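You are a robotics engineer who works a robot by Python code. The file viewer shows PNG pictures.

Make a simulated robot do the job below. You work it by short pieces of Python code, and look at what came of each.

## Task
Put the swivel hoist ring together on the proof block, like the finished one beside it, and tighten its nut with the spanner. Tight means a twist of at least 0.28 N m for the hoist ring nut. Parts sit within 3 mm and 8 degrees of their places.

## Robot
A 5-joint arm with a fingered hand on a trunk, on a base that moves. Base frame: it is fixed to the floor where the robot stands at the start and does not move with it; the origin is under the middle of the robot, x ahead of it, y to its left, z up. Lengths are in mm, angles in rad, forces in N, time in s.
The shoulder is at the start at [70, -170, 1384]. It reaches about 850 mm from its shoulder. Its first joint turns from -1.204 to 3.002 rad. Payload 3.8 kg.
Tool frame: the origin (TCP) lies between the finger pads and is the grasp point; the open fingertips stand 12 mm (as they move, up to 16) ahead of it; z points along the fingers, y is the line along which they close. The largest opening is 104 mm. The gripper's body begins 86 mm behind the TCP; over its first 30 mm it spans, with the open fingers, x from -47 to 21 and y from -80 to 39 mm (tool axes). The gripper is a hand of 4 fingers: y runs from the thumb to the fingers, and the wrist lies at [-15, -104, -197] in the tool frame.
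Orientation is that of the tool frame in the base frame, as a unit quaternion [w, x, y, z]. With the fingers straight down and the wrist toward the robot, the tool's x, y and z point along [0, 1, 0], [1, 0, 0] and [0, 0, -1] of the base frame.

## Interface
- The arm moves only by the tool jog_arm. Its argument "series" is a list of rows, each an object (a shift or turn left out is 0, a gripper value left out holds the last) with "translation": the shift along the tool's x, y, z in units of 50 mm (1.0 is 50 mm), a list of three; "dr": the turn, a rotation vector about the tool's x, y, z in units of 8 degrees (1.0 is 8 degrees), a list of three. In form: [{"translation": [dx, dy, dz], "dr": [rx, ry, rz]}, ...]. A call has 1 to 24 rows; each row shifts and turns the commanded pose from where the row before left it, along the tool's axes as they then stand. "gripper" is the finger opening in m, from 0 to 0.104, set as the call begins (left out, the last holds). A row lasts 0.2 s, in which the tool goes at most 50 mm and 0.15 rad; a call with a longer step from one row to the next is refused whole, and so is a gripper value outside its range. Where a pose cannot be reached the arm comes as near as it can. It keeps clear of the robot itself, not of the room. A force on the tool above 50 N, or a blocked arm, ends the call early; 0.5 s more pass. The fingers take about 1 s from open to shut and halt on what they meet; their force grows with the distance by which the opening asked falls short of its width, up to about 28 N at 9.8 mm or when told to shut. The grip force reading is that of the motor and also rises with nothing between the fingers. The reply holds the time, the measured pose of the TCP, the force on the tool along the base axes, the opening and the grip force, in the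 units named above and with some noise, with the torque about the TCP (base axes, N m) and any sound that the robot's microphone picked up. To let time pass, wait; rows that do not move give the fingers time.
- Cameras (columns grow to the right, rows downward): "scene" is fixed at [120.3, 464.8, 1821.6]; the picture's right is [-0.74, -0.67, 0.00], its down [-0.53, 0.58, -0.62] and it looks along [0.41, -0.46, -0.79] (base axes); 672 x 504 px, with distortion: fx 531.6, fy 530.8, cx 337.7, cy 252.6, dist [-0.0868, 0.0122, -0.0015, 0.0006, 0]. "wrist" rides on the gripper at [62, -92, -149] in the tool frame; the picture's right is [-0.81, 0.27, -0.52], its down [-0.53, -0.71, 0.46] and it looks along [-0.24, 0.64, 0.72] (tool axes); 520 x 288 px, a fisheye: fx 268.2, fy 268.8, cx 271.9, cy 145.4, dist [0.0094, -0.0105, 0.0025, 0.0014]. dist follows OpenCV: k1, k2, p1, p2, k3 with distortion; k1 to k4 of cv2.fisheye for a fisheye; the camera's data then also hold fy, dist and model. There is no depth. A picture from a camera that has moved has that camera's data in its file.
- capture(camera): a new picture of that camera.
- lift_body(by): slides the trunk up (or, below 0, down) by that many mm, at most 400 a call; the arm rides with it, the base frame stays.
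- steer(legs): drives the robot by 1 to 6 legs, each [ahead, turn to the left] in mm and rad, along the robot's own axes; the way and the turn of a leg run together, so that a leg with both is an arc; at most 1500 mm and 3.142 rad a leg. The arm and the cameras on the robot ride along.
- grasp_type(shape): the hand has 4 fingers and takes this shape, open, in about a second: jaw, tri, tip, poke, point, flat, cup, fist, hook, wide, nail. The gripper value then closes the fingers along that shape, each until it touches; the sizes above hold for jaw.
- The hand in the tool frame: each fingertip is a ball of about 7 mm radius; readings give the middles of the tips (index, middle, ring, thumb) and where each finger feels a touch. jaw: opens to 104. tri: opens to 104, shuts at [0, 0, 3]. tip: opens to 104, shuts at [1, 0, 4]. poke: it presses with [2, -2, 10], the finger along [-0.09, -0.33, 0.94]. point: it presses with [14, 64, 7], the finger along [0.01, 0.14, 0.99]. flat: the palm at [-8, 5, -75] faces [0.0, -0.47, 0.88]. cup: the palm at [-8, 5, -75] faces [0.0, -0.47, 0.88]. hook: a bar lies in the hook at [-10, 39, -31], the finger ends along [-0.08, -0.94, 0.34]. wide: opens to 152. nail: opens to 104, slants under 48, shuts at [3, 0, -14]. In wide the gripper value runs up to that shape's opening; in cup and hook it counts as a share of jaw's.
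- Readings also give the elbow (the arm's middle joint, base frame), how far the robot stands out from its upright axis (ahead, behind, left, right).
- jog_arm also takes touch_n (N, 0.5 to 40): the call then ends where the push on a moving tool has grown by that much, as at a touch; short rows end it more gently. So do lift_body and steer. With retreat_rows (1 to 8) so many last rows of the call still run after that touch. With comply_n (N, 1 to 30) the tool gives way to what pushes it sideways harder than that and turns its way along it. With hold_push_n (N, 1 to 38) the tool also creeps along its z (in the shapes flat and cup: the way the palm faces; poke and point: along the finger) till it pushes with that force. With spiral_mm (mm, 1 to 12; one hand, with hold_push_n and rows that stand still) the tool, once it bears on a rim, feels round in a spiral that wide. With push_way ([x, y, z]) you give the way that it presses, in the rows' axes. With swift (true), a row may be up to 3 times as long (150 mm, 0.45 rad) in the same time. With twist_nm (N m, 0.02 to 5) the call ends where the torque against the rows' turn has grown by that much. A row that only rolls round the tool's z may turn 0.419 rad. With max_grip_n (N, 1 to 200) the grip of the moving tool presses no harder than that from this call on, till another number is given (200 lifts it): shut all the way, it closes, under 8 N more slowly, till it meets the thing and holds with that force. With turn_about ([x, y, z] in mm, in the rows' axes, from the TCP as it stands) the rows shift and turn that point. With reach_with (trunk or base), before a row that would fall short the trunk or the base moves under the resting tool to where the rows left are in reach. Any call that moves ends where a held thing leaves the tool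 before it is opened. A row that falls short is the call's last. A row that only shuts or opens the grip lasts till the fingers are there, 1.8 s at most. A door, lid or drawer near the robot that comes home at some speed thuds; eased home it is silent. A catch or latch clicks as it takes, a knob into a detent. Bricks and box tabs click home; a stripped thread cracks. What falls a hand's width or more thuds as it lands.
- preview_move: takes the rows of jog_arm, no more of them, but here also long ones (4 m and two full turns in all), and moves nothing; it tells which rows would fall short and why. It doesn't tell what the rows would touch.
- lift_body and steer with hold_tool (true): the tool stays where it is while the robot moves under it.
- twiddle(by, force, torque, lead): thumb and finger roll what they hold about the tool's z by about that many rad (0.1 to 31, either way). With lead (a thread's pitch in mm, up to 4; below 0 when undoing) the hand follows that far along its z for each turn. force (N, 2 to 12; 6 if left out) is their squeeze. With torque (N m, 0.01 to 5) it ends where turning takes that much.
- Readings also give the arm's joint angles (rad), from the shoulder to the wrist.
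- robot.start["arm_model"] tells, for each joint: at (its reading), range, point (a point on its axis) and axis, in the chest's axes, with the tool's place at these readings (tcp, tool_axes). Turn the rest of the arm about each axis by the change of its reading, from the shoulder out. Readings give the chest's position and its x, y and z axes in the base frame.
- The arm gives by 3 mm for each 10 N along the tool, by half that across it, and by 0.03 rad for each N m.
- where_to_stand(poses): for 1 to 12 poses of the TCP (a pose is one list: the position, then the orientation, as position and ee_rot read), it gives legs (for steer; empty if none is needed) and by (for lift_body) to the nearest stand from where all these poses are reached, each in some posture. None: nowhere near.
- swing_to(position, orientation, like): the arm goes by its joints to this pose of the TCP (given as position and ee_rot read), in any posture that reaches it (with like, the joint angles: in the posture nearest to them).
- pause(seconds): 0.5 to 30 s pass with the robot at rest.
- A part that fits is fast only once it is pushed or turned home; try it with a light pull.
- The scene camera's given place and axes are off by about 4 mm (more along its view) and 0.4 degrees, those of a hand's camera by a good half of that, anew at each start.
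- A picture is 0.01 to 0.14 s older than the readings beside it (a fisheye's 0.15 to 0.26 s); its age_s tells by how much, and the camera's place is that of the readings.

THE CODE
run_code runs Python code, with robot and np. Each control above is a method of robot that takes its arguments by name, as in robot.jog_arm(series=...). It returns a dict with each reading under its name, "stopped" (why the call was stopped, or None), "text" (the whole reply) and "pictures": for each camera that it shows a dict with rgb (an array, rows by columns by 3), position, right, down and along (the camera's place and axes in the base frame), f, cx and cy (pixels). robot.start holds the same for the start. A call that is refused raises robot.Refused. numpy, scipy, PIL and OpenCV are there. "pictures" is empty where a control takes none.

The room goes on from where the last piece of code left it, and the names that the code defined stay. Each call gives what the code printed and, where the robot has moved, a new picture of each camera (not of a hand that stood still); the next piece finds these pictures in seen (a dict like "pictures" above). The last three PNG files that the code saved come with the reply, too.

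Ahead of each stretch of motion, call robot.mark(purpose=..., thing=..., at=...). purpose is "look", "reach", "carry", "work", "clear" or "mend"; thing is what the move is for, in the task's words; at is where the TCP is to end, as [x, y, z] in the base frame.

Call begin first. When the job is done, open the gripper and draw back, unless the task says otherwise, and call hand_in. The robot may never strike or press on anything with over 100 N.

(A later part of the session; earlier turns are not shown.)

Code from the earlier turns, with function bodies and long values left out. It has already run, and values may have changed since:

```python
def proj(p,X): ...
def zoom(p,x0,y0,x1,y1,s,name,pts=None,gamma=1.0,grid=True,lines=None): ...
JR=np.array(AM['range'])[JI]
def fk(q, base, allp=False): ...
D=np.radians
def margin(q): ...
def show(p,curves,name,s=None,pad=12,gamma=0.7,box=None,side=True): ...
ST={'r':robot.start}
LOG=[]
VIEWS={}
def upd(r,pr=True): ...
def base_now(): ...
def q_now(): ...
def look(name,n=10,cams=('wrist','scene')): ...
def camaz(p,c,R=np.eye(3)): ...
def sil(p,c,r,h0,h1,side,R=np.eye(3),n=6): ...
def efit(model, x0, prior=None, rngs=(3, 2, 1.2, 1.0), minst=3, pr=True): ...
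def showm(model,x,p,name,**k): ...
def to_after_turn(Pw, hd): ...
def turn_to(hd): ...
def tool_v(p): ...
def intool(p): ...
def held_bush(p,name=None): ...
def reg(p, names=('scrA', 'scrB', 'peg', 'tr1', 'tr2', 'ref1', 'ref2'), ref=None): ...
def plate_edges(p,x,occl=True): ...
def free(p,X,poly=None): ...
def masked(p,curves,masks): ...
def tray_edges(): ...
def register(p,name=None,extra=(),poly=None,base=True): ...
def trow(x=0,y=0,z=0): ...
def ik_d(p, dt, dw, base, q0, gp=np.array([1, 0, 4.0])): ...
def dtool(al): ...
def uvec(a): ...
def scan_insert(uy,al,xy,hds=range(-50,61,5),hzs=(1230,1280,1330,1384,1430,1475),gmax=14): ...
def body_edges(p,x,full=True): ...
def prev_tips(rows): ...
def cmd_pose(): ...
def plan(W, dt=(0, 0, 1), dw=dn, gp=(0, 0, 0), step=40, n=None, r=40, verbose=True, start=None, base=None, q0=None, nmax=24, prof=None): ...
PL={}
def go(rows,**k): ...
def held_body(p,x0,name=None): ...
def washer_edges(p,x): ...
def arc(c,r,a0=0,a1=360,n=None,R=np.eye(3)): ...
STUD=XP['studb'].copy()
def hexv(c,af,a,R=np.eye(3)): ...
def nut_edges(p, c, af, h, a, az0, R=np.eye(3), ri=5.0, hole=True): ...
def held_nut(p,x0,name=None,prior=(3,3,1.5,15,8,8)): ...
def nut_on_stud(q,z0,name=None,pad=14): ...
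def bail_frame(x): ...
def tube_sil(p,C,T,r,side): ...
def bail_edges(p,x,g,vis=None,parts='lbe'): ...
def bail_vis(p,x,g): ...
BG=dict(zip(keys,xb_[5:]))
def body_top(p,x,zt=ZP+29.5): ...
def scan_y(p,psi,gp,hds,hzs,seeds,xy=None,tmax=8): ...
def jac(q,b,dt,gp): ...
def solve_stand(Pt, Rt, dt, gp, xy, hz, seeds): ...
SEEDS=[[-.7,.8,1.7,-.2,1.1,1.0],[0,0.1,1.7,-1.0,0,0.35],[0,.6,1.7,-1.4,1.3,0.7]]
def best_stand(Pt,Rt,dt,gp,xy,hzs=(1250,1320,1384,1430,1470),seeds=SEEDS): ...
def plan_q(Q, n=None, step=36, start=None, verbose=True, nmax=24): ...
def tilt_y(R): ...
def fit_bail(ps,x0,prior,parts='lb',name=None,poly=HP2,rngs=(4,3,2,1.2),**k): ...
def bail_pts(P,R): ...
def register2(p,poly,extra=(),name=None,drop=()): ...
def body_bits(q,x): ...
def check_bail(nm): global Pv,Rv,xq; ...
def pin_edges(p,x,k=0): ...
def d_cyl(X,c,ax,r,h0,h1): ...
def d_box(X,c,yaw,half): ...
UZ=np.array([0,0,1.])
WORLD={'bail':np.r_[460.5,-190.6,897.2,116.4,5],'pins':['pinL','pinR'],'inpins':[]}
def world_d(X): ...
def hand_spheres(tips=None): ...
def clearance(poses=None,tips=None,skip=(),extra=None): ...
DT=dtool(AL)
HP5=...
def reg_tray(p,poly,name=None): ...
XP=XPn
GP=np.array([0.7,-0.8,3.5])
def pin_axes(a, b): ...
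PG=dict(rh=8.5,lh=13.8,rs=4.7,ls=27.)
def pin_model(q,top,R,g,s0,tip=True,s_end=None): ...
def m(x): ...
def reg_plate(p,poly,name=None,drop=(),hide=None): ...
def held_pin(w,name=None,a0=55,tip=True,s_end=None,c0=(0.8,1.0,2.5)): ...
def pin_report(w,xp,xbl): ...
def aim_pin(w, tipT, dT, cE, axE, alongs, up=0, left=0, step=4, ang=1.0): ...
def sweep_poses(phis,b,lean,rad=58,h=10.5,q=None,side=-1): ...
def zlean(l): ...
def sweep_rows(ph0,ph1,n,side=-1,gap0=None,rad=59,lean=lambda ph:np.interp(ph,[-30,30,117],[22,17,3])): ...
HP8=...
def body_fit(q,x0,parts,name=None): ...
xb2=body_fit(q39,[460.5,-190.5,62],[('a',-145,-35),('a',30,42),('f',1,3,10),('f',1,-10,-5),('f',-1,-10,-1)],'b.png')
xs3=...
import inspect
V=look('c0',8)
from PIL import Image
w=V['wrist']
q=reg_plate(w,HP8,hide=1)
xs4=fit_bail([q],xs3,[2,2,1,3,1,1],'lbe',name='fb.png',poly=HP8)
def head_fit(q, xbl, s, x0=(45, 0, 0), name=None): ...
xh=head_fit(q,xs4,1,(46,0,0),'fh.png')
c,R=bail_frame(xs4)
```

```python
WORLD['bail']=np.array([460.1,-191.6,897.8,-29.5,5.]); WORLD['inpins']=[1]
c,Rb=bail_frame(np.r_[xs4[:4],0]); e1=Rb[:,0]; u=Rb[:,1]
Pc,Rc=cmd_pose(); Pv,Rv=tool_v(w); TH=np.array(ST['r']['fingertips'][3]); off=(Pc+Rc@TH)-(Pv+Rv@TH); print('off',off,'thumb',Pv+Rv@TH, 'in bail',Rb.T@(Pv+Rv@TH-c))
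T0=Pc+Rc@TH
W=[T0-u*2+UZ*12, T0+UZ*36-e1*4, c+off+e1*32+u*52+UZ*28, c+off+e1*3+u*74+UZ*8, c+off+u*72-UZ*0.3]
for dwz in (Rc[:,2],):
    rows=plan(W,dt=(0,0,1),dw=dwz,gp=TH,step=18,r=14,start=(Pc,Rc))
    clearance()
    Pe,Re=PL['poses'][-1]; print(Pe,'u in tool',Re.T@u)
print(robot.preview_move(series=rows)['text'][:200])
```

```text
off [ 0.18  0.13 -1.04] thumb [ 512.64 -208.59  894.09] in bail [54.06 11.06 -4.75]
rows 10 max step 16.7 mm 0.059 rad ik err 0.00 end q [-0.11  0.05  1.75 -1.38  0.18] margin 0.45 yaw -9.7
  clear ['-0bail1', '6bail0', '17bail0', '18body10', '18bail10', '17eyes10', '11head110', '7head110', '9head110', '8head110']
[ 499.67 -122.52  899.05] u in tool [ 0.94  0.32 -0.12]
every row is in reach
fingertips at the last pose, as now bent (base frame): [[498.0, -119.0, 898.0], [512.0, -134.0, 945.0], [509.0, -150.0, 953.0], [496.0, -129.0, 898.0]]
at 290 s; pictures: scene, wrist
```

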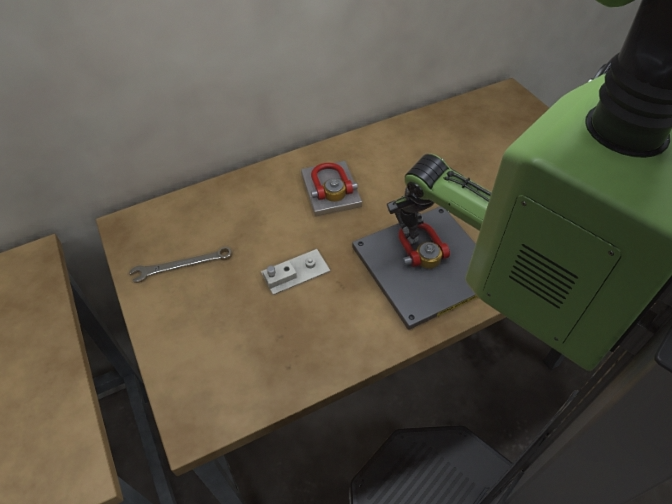

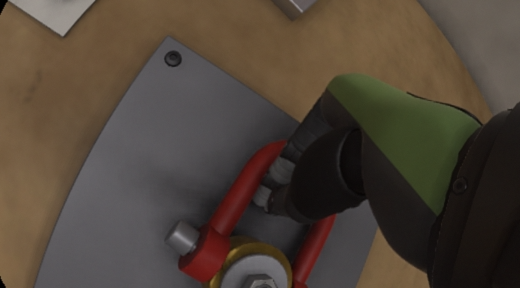

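```python
robot.mark(purpose='reach',thing='first shoulder pin',at=[float(x) for x in Pe])
r=go(rows)
upd(robot.pause(seconds=0.5),pr=False)
V=look('p1a',8); w=V['wrist']
Image.fromarray(w['rgb']).resize((1560,864),Image.BICUBIC).save('w.png')
```

```text
t 292.7 P [ 498.5 -123.4  898.4] yaw -9.7 z [-0.36  0.06 -0.93] F [-0.2  0.5 -0.2] T [-0.05  0.04 -0.02] w 0.0 gf 9.8 stop None
   q [-0.12  0.05  1.76 -1.38  0.18] chest [ 124.6   50.3 1469.5] hd 0.1 tips [[3.3, -2.0, 1.5], [-8.9, -4.0, -47.7], [-25.2, -6.7, -55.9], [-6.8, -1.9, 2.4]]
   >> joints allow a turn about the tool's z of: [0.0, 0.0]
at 294 s; pictures: scene, wrist, w.png
```

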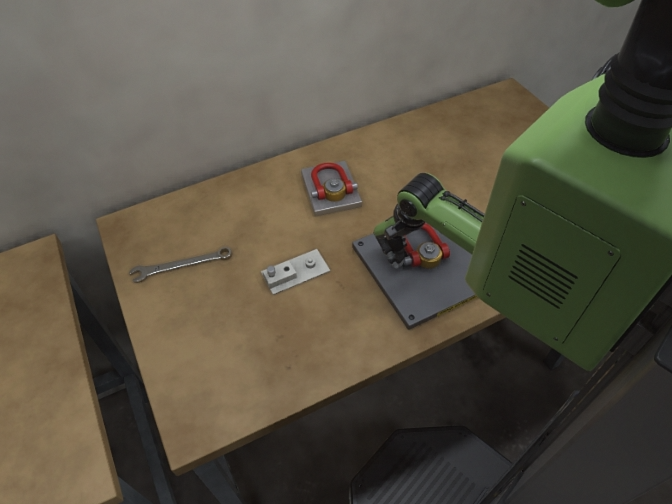

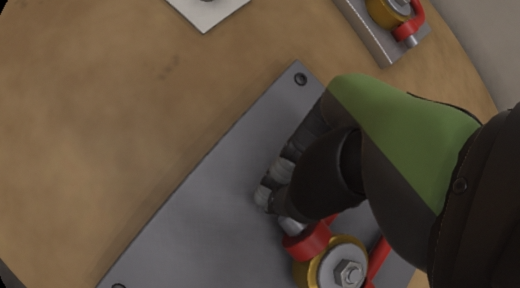

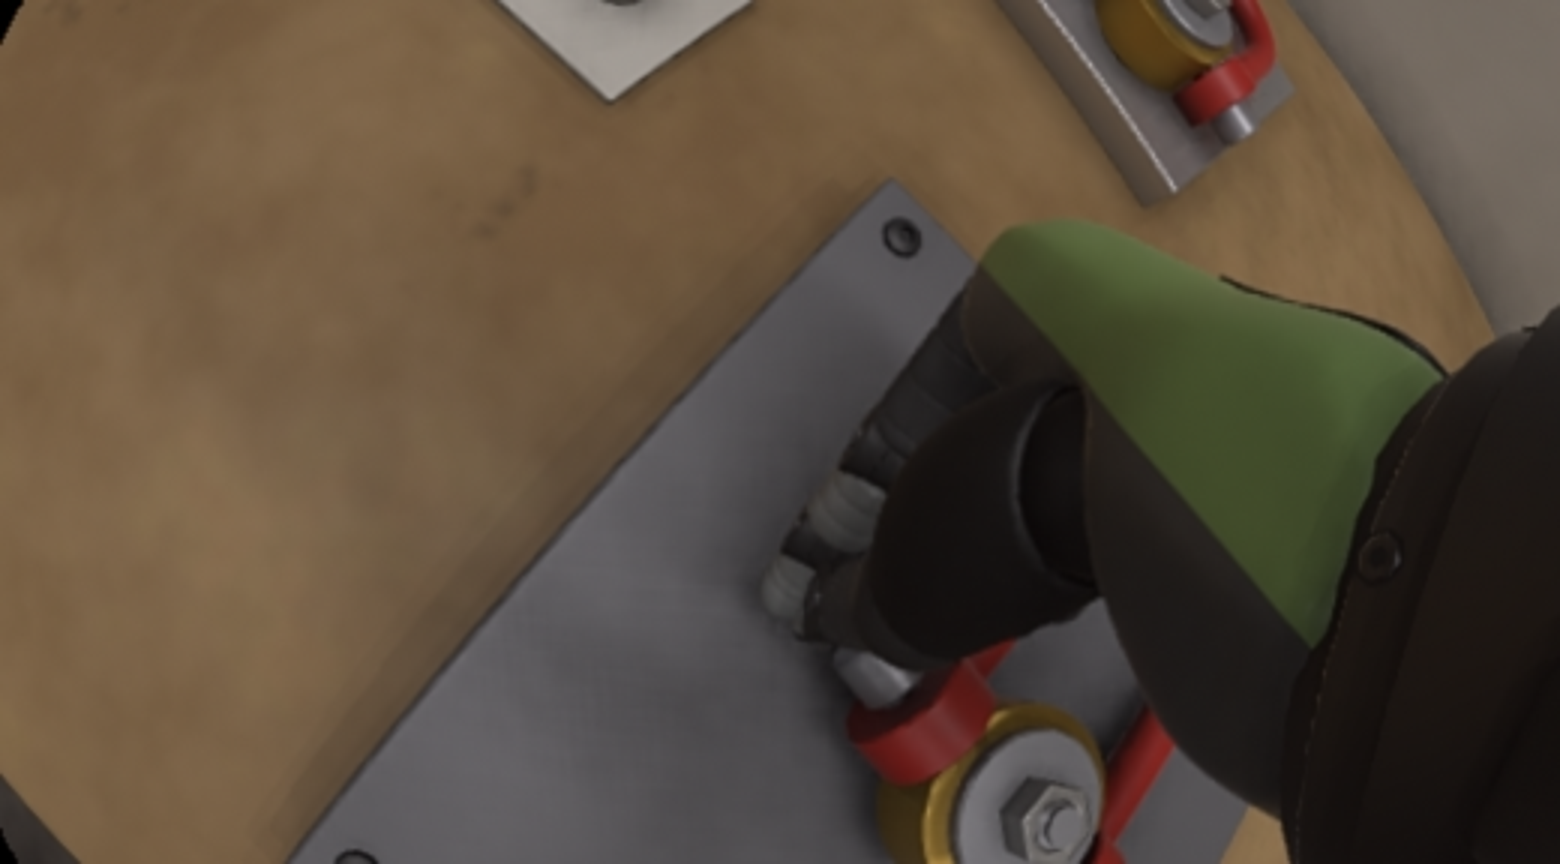

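```python
q=reg_plate(w,HP8,hide=1)
Pv,Rv=tool_v(w); Pc,Rc=cmd_pose(); off=(Pc+Rc@TH)-(Pv+Rv@TH); print('off',off,'in bail',Rb.T@(Pv+Rv@TH-c))
zoom(w,250,180,400,288,9,'z.png',gamma=0.6,pts=proj(q,[Pv+Rv@TH,c+u*58.65,c+u*44.85]))
```

```text
fit [-0.69 -0.88 -0.2   0.74 -0.99 -1.75] rms 0.30 px n 53
off [ 1.65  0.41 -0.54] in bail [-1.15 70.96 -0.79]
at 296 s; pictures: scene, wrist, z.png
```

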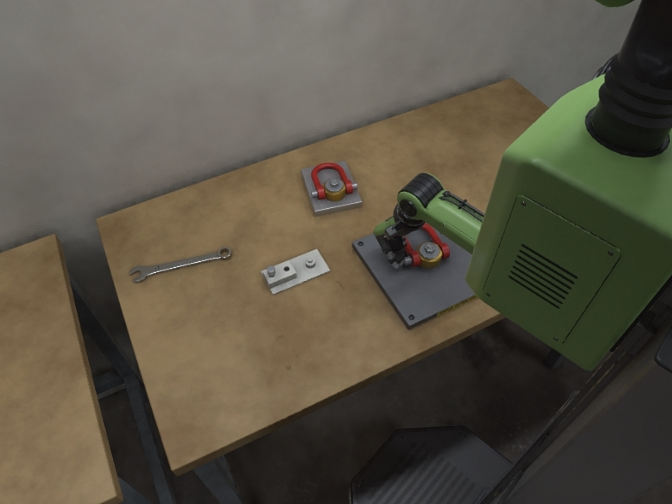

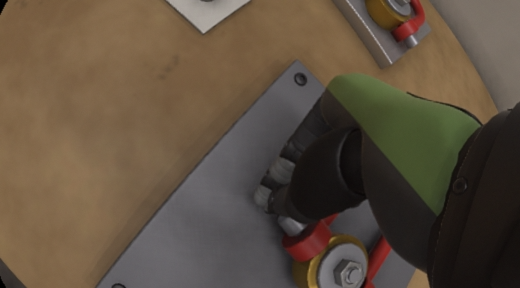

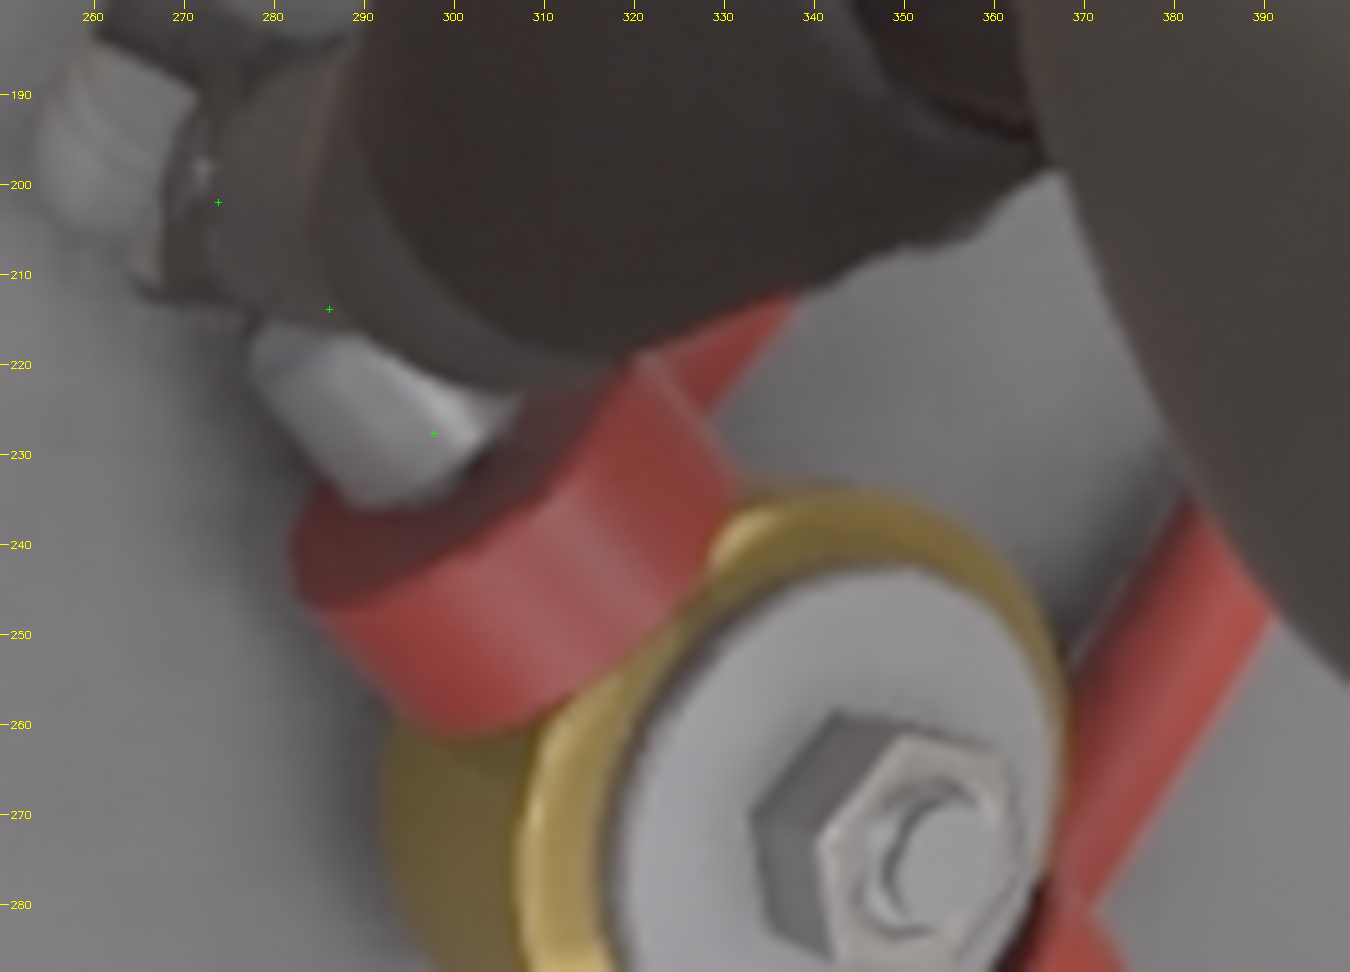

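```python
rows=plan([c+off+u*67+e1*0.0,c+off+u*59.5+e1*0.0],dt=(0,0,1),dw=Rc[:,2],gp=TH,n=10,r=2,start=(Pc,Rc))
robot.mark(purpose='work',thing='first shoulder pin',at=[float(x) for x in PL['poses'][-1][0]])
r=go(rows,touch_n=8)
upd(robot.pause(seconds=0.5))
V=look('p1b',8); w=V['wrist']
q=reg_plate(w,HP8,hide=1); Pv,Rv=tool_v(w); THn=np.array(ST['r']['fingertips'][3]); print('thumb in bail',Rb.T@(Pv+Rv@THn-c))
zoom(w,230,180,400,288,9,'z.png',gamma=0.6,pts=proj(q,[Pv+Rv@TH,c+u*58.65,c+u*44.85]))
```

```text
rows 10 max step 1.5 mm 0.005 rad ik err 0.00 end q [-0.12  0.07  1.77 -1.38  0.22] margin 0.45 yaw -12.0
t 298.3 P [ 495.2 -132.1  900.3] yaw -11.8 z [-0.36  0.07 -0.93] F [ 1.3  5.3 -0.9] T [ 0.02  0.01 -0.02] w 0.0 gf 10.1 stop None
   q [-0.12  0.07  1.77 -1.38  0.22] chest [ 124.8   52.2 1470.4] hd 0.2 tips [[3.3, -2.0, 1.5], [-8.9, -4.0, -47.7], [-25.2, -6.7, -55.9], [-6.4, -1.5, 2.0]]
   >> joints allow a turn about the tool's z of: [0.0, 0.0]
t 298.9 P [ 495.3 -132.2  900.3] yaw -12.0 z [-0.36  0.07 -0.93] F [ 1.3  6.  -1.3] T [ 0.06 -0.05 -0.07] w 0.0 gf 9.8 stop None
   q [-0.12  0.07  1.77 -1.38  0.23] chest [ 124.8   52.2 1470.4] hd 0.2 tips [[3.3, -2.0, 1.5], [-8.9, -4.0, -47.7], [-25.2, -6.7, -55.9], [-6.4, -1.5, 2.0]]
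   >> mean force: [1.71, 5.27, -0.63]
fit [ 0.31  0.28 -0.42 -0.02  0.05 -2.02] rms 0.25 px n 51
thumb in bail [ 1.87 63.94  0.24]
at 300 s; pictures: scene, wrist, z.png
```

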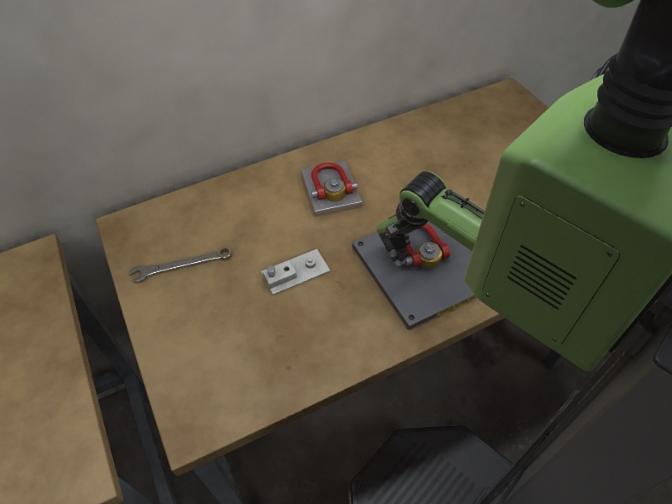

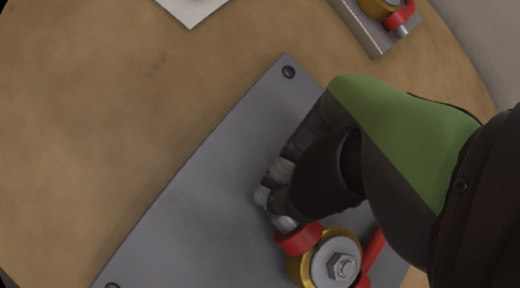

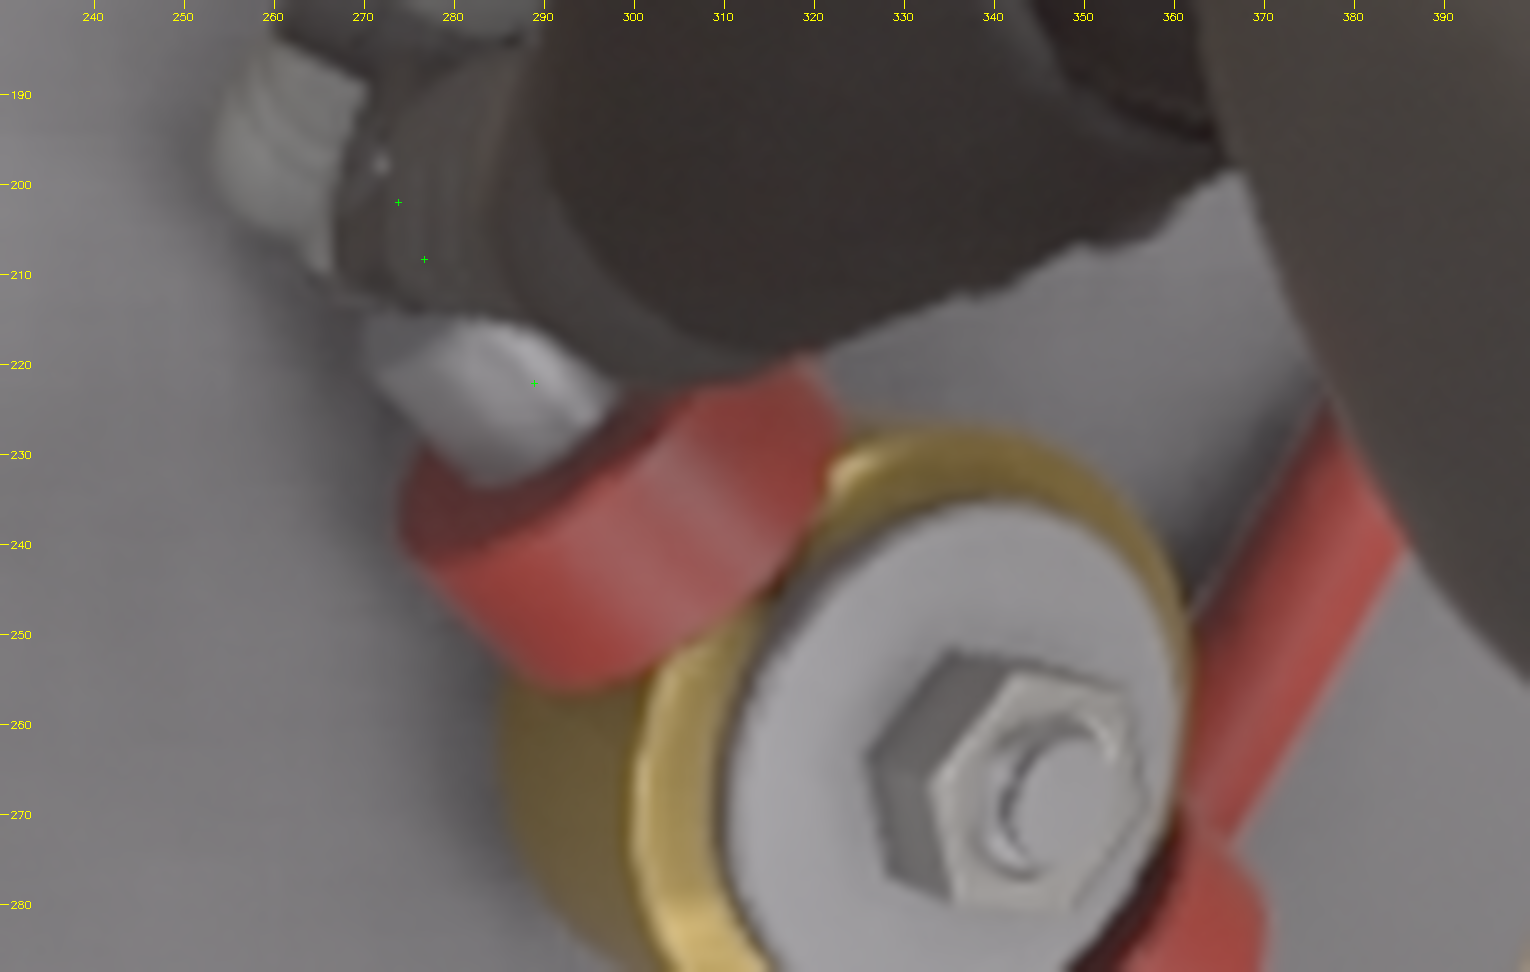

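```python
xs5=fit_bail([q],xs4,[2,2,0.5,2,1,1],'lbe',name='fb.png',poly=HP8)
def head_fit2(q,xbl,s,x0,poly,name=None):
    c,R=bail_frame(xbl); d=-s*R[:,1]; e1=R[:,0]; Rp=np.c_[e1,np.cross(d,e1),d]
    def cur(x):
        top=c-d*(x[0]+13.8)+e1*x[1]+UZ*x[2]; az=camaz(q,top,Rp)
        return [sil(q,top,8.5,2,12.8,1,Rp,8),sil(q,top,8.5,2,12.8,-1,Rp,8),arc(top+13.8*d,8.4,az-70,az+70,n=14,R=Rp),arc(top+0.3*d,8.3,az+120,az+240,n=8,R=Rp)]
    mk=[free(q,X,poly) for X,_ in cur(x0)]; m=lambda x:masked(q,cur(x),mk)
    x=efit(m,x0,prior=[4,0.6,0.3],rngs=(3,2,1.5,1.2))
    if name: showm(m,x,q,name,pad=14)
    return x
xh=head_fit2(q,xs5,1,np.array([43,0,0.]),HP8,'fh.png')
c5,R5=bail_frame(xs5); print('shift',(c5[:2]-STUD[:2])@R5[:2,1],(c5[:2]-STUD[:2])@R5[:2,0])
```

```text
fit [ 460.2  -192.04  898.85  -29.43    5.27   -0.13] rms 0.41 px n 54
fit [42.97 -0.56 -0.01] rms 0.25 px n 19
shift -2.080251979139967 0.4433780035186866
at 300 s; pictures: fb.png, fh.png
```

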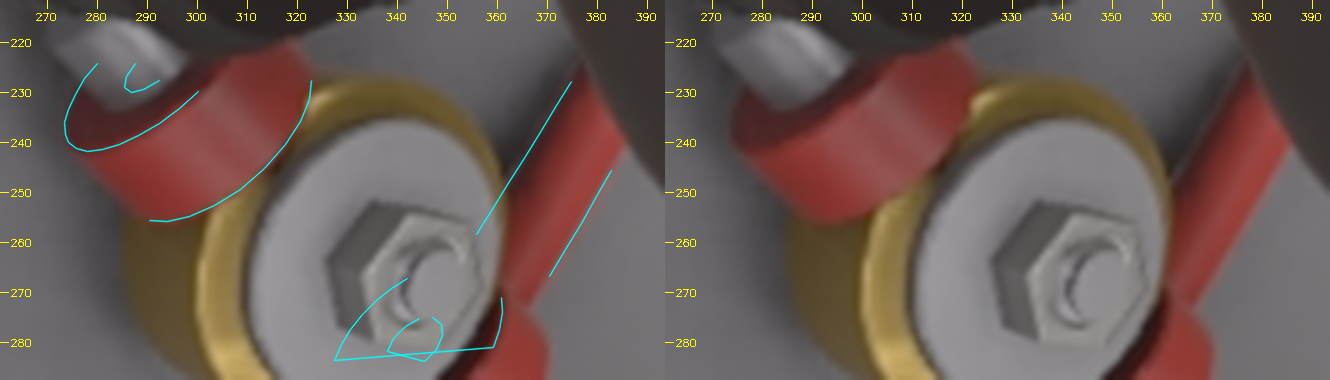

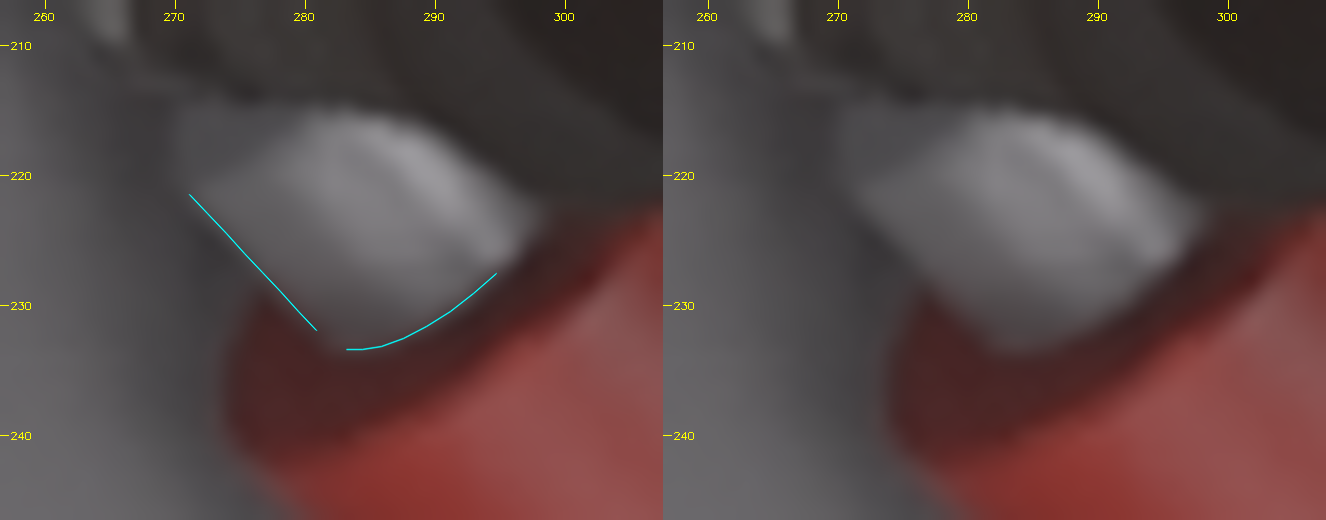

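```python
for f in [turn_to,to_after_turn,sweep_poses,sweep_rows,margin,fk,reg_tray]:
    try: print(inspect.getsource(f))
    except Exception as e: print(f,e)
print(XP['pinL'],XP['pinR'],GP,DT,JR)
b0=base_now(); print(b0, ST['r']['robot x, y, heading'])
Pg=XP['pinL']-UZ*5.3
for h in (0,10,20,25,30,35,40,45,50,55):
    b=b0.copy(); b[2]=D(h); sols=[]
    for s in list(SEEDS)+[np.array([-0.5,0.57,1.47,0.13,-0.61])]:
        qq,e,sv=ik_d(Pg,DT,-UZ,b,np.array(s,float),GP)
        if e<0.05 and not any(np.abs(qq-x[0]).max()<0.02 for x in sols): sols.append((qq,sv))
    for qq,sv in sols:
        P,R=fk(qq,b); print(h,qq,'m %.2f sv %.0f'%(margin(qq),sv),'ty',R[:,1],'tz',R[:,2])
```

```text
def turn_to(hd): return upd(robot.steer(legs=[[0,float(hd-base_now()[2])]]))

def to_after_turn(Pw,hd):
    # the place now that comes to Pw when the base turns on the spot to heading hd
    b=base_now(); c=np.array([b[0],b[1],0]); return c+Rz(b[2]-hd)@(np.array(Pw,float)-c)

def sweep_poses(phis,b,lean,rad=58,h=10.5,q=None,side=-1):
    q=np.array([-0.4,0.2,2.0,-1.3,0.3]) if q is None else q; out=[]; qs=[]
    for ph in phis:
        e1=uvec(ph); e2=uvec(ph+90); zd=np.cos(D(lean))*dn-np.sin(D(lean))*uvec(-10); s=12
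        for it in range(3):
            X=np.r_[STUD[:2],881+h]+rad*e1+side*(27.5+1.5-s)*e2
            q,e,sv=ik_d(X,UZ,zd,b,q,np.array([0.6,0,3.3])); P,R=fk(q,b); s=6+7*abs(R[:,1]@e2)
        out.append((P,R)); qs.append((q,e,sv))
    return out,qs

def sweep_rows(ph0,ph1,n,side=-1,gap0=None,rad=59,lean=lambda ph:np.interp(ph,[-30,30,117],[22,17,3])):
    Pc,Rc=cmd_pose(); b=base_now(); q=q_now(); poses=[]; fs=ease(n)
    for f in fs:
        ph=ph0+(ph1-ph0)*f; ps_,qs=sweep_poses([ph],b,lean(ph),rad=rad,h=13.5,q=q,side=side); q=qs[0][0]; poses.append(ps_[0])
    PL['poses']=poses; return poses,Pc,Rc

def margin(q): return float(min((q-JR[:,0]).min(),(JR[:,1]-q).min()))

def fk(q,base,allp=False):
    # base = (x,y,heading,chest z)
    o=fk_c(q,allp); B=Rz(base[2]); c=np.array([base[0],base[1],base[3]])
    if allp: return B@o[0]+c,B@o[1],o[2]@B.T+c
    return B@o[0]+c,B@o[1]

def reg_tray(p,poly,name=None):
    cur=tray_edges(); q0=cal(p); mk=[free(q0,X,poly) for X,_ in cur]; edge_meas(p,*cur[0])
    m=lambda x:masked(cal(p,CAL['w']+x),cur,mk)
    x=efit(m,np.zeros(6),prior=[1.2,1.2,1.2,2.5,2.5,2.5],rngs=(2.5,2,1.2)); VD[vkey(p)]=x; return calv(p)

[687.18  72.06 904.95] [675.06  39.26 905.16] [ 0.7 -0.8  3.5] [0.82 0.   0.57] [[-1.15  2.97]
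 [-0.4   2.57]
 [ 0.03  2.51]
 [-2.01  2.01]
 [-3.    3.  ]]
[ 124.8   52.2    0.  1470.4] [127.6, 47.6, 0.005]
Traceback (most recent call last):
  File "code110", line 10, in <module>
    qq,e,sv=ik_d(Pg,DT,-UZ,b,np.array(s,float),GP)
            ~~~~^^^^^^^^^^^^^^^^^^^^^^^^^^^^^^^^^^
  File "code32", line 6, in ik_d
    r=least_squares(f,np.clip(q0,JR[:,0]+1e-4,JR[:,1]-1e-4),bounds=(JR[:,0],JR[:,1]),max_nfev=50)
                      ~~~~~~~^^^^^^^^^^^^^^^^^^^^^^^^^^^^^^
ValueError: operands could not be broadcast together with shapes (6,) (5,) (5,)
at 300 s; pictures: none, as the robot has not moved
```

```python
print(SEEDS)
S5=[np.array(s,float)[:5] for s in SEEDS]+[np.array([-0.5,0.57,1.47,0.13,-0.61]),np.array([0.2,0.57,1.47,-1,-1.0]),np.array([0.2,0.57,1.47,1,0.0])]
for h in (0,10,20,25,30,35,40,45,50,55):
    b=b0.copy(); b[2]=D(h); sols=[]
    for s in S5:
        qq,e,sv=ik_d(Pg,DT,-UZ,b,s,GP)
        if e<0.05 and not any(np.abs(qq-x[0]).max()<0.02 for x in sols): sols.append((qq,sv))
    for qq,sv in sols:
        P,R=fk(qq,b); print(h,qq,'m %.2f sv %.0f'%(margin(qq),sv),'ty',R[:,1],'tz',R[:,2])
```

```text
[[-0.7, 0.8, 1.7, -0.2, 1.1, 1.0], [0, 0.1, 1.7, -1.0, 0, 0.35], [0, 0.6, 1.7, -1.4, 1.3, 0.7]]
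0 [ 0.09 -0.36  1.07 -0.11 -1.58] m 0.04 sv 95 ty [ 0.49  0.87 -0.  ] tz [ 0.71 -0.4  -0.57]
10 [ 0.03 -0.21  1.23 -0.18 -1.41] m 0.19 sv 108 ty [ 0.44  0.9  -0.  ] tz [ 0.74 -0.36 -0.57]
20 [-0.05 -0.05  1.35 -0.21 -1.23] m 0.35 sv 117 ty [ 0.36  0.93 -0.  ] tz [ 0.76 -0.3  -0.57]
25 [-0.09  0.04  1.4  -0.21 -1.12] m 0.44 sv 119 ty [0.32 0.95 0.  ] tz [ 0.78 -0.26 -0.57]
30 [-0.15  0.14  1.44 -0.2  -1.02] m 0.54 sv 119 ty [0.27 0.96 0.  ] tz [ 0.79 -0.22 -0.57]
35 [-0.21  0.24  1.47 -0.17 -0.91] m 0.64 sv 118 ty [0.2  0.98 0.  ] tz [ 0.8  -0.17 -0.57]
40 [-0.29  0.35  1.48 -0.11 -0.8 ] m 0.75 sv 115 ty [ 0.12  0.99 -0.  ] tz [ 0.81 -0.1  -0.57]
45 [-0.37  0.46  1.48 -0.02 -0.69] m 0.78 sv 111 ty [0.02 1.   0.  ] tz [ 0.82 -0.01 -0.57]
50 [-0.46  0.57  1.44  0.11 -0.6 ] m 0.69 sv 107 ty [-0.12  0.99  0.  ] tz [ 0.81  0.1  -0.57]
55 [-0.55  0.66  1.37  0.29 -0.54] m 0.60 sv 106 ty [-0.28  0.96  0.  ] tz [ 0.79  0.23 -0.57]
at 300 s; pictures: none, as the robot has not moved
```

```python
WORLD['bail']=np.array([460.2,-192.0,897.8,-29.4,5.])
H2=D(27); b=b0.copy(); b[2]=H2
qg,e,sv=ik_d(Pg,DT,-UZ,b,np.array([-0.09,0.04,1.4,-0.21,-1.12]),GP); Pgp,Rg=fk(qg,b)
Ppre=Pg-45*Rg[:,2]+UZ*16
qp,e,sv=ik_d(Ppre,DT,-UZ,b,qg,GP); print(qg,qp,e,fk(qp,b)[0],fk(qp,b0)[0])
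Pc,Rc=cmd_pose()
q1,e,_=ik_d(Pc+Rc@TH+u*14+UZ*4,UZ,Rc[:,2],b0,q_now(),TH)
q2,e,_=ik_d(Pc+Rc@TH+u*20+UZ*45+np.array([25,0,0]),UZ,(Rc[:,2]+np.array([0.25,-0.15,0]))/np.linalg.norm(Rc[:,2]+np.array([0.25,-0.15,0])),b0,q1,TH)
qm=(q2+qp)/2; qm[2]+=0.16
print(q1,q2,qm)
rows=plan_q([q1,q2,qm,qp],step=36,start=(Pc,Rc)); clearance()
print(robot.preview_move(series=rows)['text'][:200])
clearance([fk(qp,np.r_[b0[:2],D(h),b0[3]]) for h in range(0,31,3)])
```

```text
[-0.11  0.08  1.42 -0.21 -1.08] [-0.23  0.03  1.68 -0.35 -1.13] 1.1368683772161603e-13 [649.87  84.58 944.04] [ 607.93 -155.98  944.04]
[-0.1   0.05  1.76 -1.39  0.19] [-0.18  0.02  1.93 -1.23 -0.12] [-0.2   0.03  1.96 -0.79 -0.63]
rows 19 max step 17.6 mm 0.116 rad margin 0.42
  path [[499, -127, 901], [502, -119, 904], [504, -116, 908], [509, -114, 918], [517, -113, 931], [526, -114, 943], [537, -117, 950], [549, -121, 958], [563, -124, 968], [576, -128, 979], [589, -131, 990], [600, -135, 1002], [609, -138, 1008], [615, -143, 1005], [617, -147, 992], [616, -150, 976], [613, -153, 961], [610, -155, 950], [608, -156, 944]]
  clear ['4head110', '12head110', '16head110', '23head110', '34head110', '47head110', '57head111', '68plate0', '77plate0', '87plate0', '98plate0', '110plate0', '116plate0', '113plate0', '100plate0', '84plate0', '69plate0', '58plate0', '52plate0']
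every row is in reach
fingertips at the last pose, as now bent (base frame): [[607.0, -157.0, 940.0], [580.0, -136.0, 979.0], [580.0, -140.0, 997.0], [611.0, -161.0, 948.0]]
  clear ['52plate0', '52plate0', '53plate0', '64plate0', '57peg1', '49peg0', '49peg0', '49pinL1', '40pinL0', '39pinL0', '51pinL0']
at 302 s; pictures: scene, wrist
```

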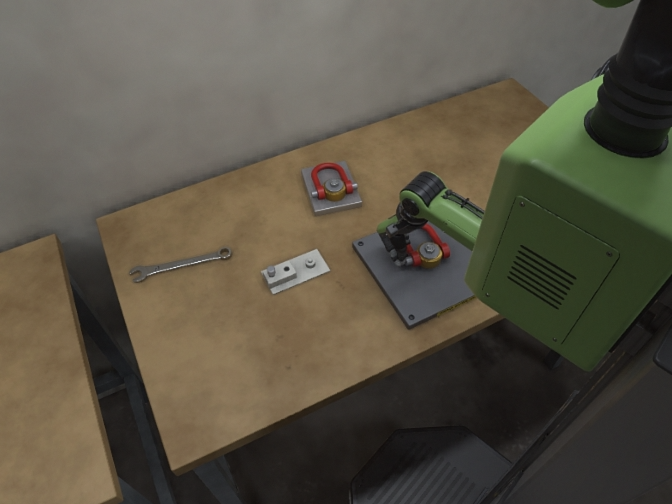

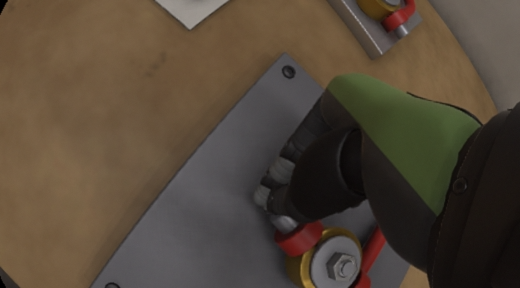

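```python
qm=(q2+qp)/2; qm[2]+=0.04
rows=plan_q([q1,q2,qm,qp],step=40,start=(Pc,Rc)); clearance()
zmin=min(p[0][2] for p in PL['poses'][6:]); assert zmin>930
robot.mark(purpose='reach',thing='second shoulder pin',at=[float(x) for x in Pgp])
r=go(rows)
r=turn_to(H2)
upd(robot.pause(seconds=0.5),pr=False)
V=look('pin2_pre',8); w=V['wrist']
Image.fromarray(w['rgb']).resize((1560,864),Image.BICUBIC).save('w.png')
```

```text
rows 17 max step 17.9 mm 0.126 rad margin 0.42
  path [[499, -126, 902], [502, -119, 904], [505, -115, 911], [513, -113, 924], [522, -113, 939], [531, -116, 945], [542, -120, 946], [554, -125, 947], [566, -130, 948], [577, -134, 949], [587, -139, 950], [595, -143, 950], [601, -148, 949], [604, -151, 947], [606, -153, 946], [607, -155, 945], [608, -156, 944]]
  clear ['5head110', '13head110', '18head110', '28head110', '42head110', '51head110', '55head111', '56plate0', '57plate0', '57plate0', '58plate0', '58plate0', '57plate0', '55plate0', '54plate0', '53plate0', '52plate0']
t 305.5 P [ 609.2 -155.5  944. ] yaw 46.9 z [ 0.6  -0.56 -0.58] F [-0.6 -0.5 -0.6] T [-0.01  0.   -0.02] w 0.0 gf 10.6 stop None
   q [-0.23  0.03  1.68 -0.36 -1.13] chest [ 125.    49.2 1469.7] hd 0.1 tips [[3.3, -2.0, 1.5], [-8.9, -4.0, -47.7], [-25.2, -6.7, -55.9], [-7.2, -2.0, 1.4]]
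   >> joints allow a turn about the tool's z of: [0.0, 0.0]
t 307.5 P [650.2  90.3 945.4] yaw 74.4 z [ 0.79 -0.22 -0.58] F [0.1 0.5 0.8] T [-0.02  0.02  0.  ] w 0.0 gf 10.0 stop None
   q [-0.23  0.03  1.69 -0.36 -1.13] chest [ 125.    49.3 1469.7] hd 27.5 tips [[3.3, -2.0, 1.5], [-8.9, -4.0, -47.7], [-25.2, -6.7, -55.9], [-7.2, -2.0, 1.4]]
at 309 s; pictures: scene, wrist, w.png
```

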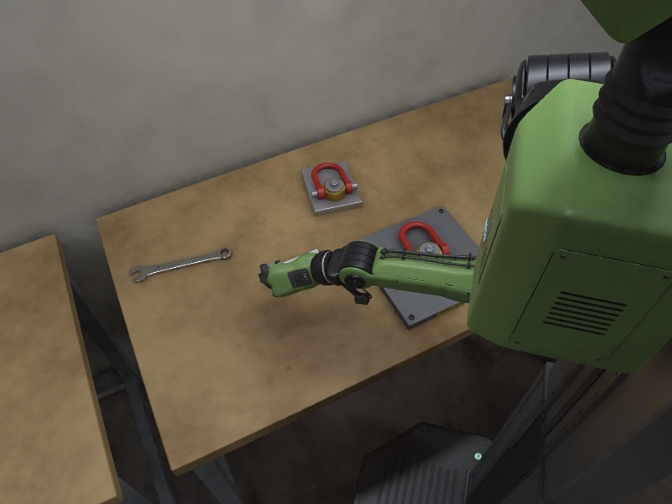

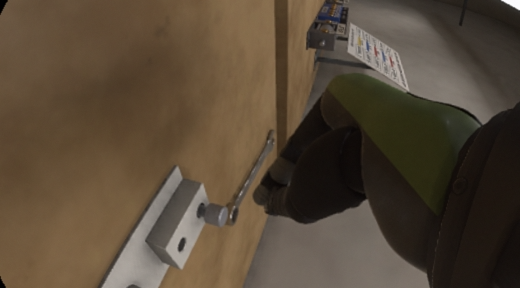

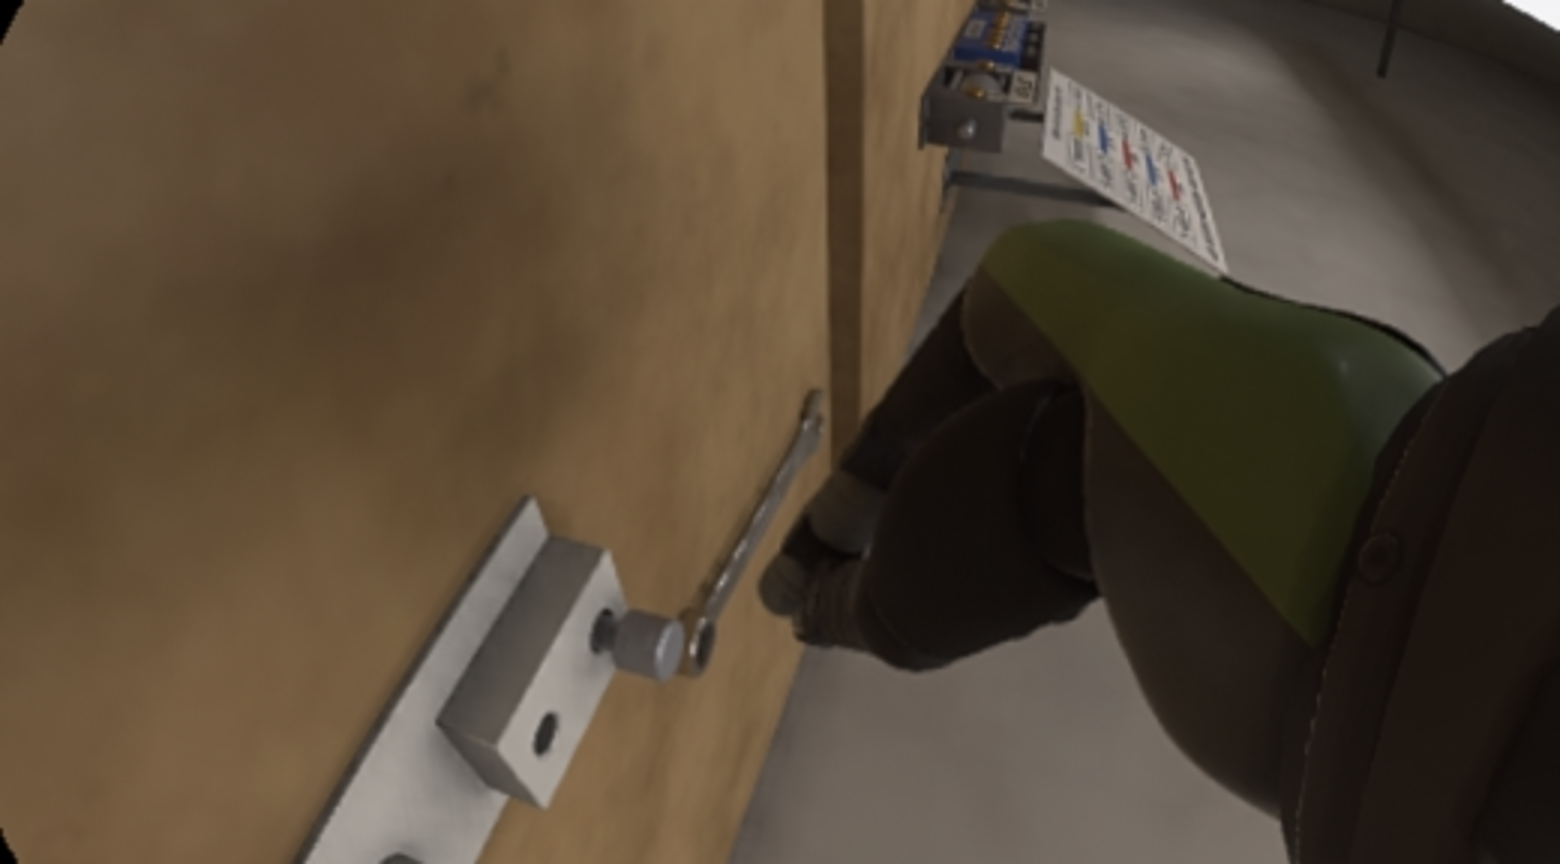

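```python
q=reg_tray(w,HP8)
def stand_pin(q,x0,name=None):
    Rp=np.array([[1,0,0],[0,-1,0],[0,0,-1.]])
    def m(x):
        top=np.array(x[:3]); az=camaz(q,top,Rp)
        return [(q,sil(q,top,8.5,2,12.8,1,Rp,8)),(q,sil(q,top,8.5,2,12.8,-1,Rp,8)),(q,arc(top-0.3*UZ,8.3,az+110,az+250,n=10,R=Rp)),(q,arc(top-13.6*UZ,8.4,az-70,az-35,n=4,R=Rp)),(q,arc(top-13.6*UZ,8.4,az+35,az+70,n=4,R=Rp))]
    x=efit(m,x0,prior=[0.7,0.7,0.5],rngs=(3,2,1.2))
    if name: showm(m,x,q,name,pad=14,gamma=0.6)
    return x
xpl=stand_pin(q,XP['pinL'],'fp.png')
show(q,[X for X,_ in tray_edges()],'ft.png',side=False,s=4)
Pv,Rv=tool_v(w); Pc,Rc=cmd_pose(); print('off',(Pc+Rc@GP)-(Pv+Rv@GP), 'DT seen',Rv@DT)
```

```text
fit [-1.54 -0.27 -0.25 -0.01 -0.25  0.31] rms 0.28 px n 32
fit [687.08  72.32 906.23] rms 0.59 px n 35
off [-1.09 -0.97 -0.3 ] DT seen [-0.  0. -1.]
at 311 s; pictures: scene, wrist, fp.png, ft.png
```

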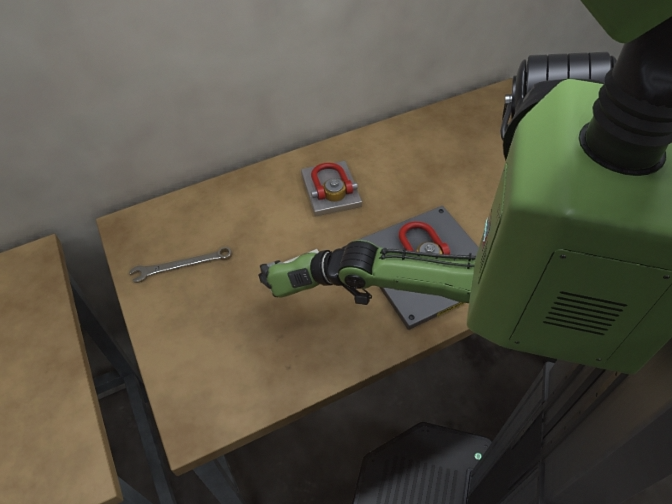

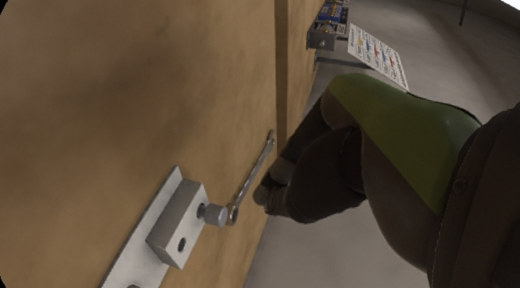

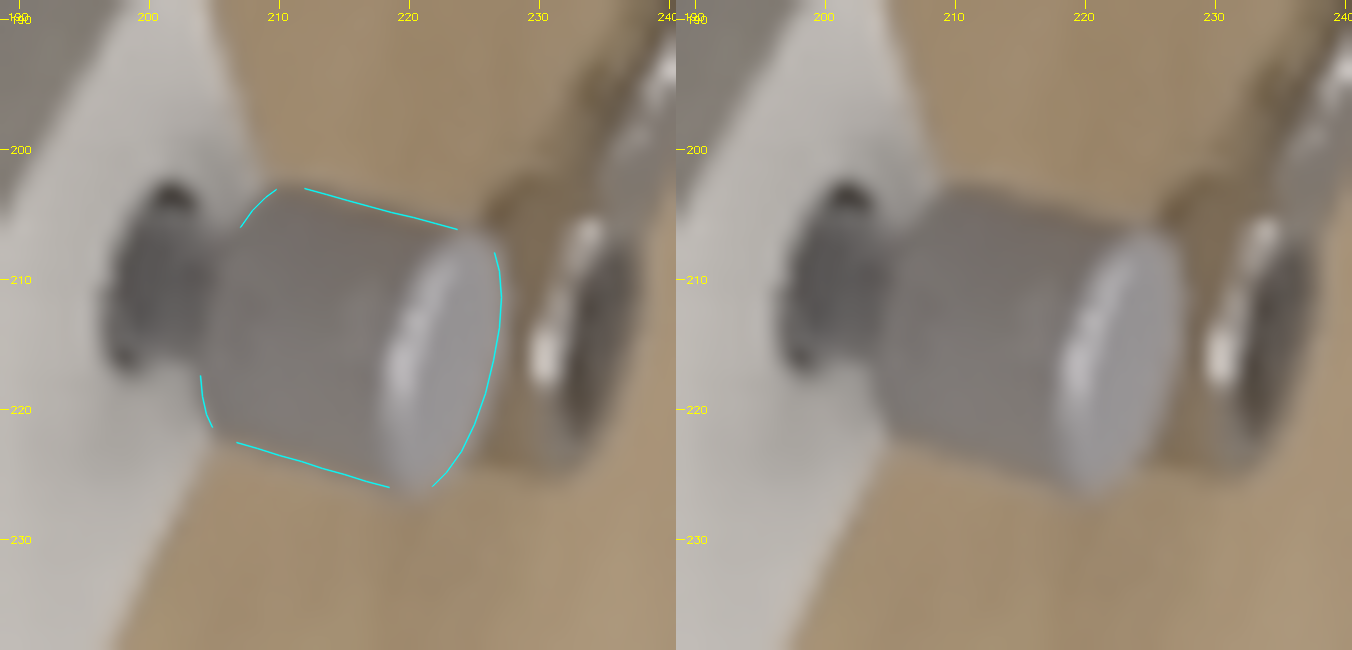

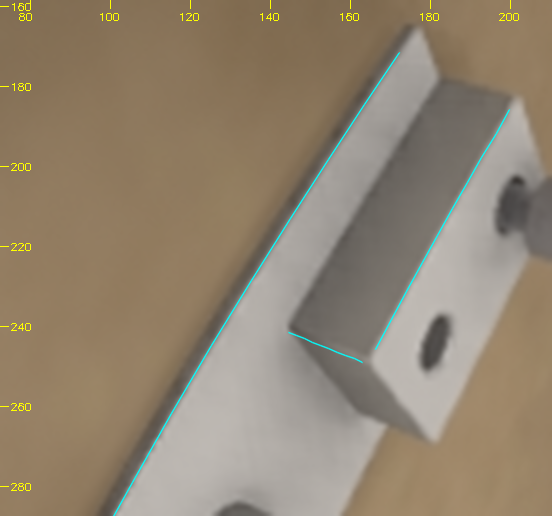

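```python
off=(Pc+Rc@GP)-(Pv+Rv@GP); Pg2=np.array([687.1,72.3,905.5-5.3])+off
rows=plan([Pg2-24*Rc[:,2]+UZ*2,Pg2],dt=DT,dw=-UZ,gp=GP,step=11,r=15,start=(Pc,Rc))
clearance(tips=[[1,19.5,4],[-8.9,-4,-47.7],[-25.2,-6.7,-55.9],[0,-20,3]])
r=go(rows,gripper=0.025,touch_n=6)
upd(robot.pause(seconds=0.5))
V=look('pin2_at',8); w=V['wrist']
q=reg_tray(w,HP5); xpl2=stand_pin(q,xpl)
Pv,Rv=tool_v(w); print('pin grip pt in tool',Rv.T@(np.array(xpl2)-UZ*5.3-Pv))
zoom(w,170,120,340,270,8,'z.png',gamma=0.6,pts=proj(q,[xpl2,Pv+Rv@GP]))
```

```text
rows 7 max step 10.7 mm 0.005 rad ik err 0.00 end q [-0.12  0.09  1.43 -0.21 -1.08] margin 0.43 yaw 73.0
  clear ['37pinL10', '30pinL10', '21pinL10', '12pinL0', '6pinL0', '4pinL0', '3pinL0']
t 315.6 P [685.7  72.3 903.1] yaw 73.0 z [ 0.79 -0.24 -0.57] F [0.4 0.7 0.5] T [ 0.02 -0.01 -0.01] w 24.1 gf 0.0 stop None
   q [-0.13  0.09  1.43 -0.21 -1.07] chest [ 125.3   49.4 1469.7] hd 27.5 tips [[0.0, 18.6, 3.9], [-8.4, -2.8, -46.8], [-25.2, -6.7, -55.9], [0.0, -19.7, 3.5]]
   >> joints allow a turn about the tool's z of: [0.0, 0.0]
t 316.1 P [685.3  72.3 903. ] yaw 73.0 z [ 0.78 -0.24 -0.57] F [-0.2  0.1  0.1] T [ 0.03  0.03 -0.02] w 24.1 gf 0.1 stop None
   q [-0.13  0.09  1.44 -0.21 -1.07] chest [ 125.1   49.3 1469.7] hd 27.5 tips [[0.0, 18.6, 3.9], [-8.4, -2.8, -46.8], [-25.2, -6.7, -55.9], [0.0, -19.7, 3.5]]
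   >> mean force: [-0.44, -0.15, -0.07]
fit [-0.21  1.59 -0.04 -0.38 -0.07  0.05] rms 0.35 px n 32
fit [686.92  72.5  906.27] rms 0.52 px n 27
pin grip pt in tool [ 1.09 -0.28  3.79]
at 316 s; pictures: scene, wrist, z.png
```

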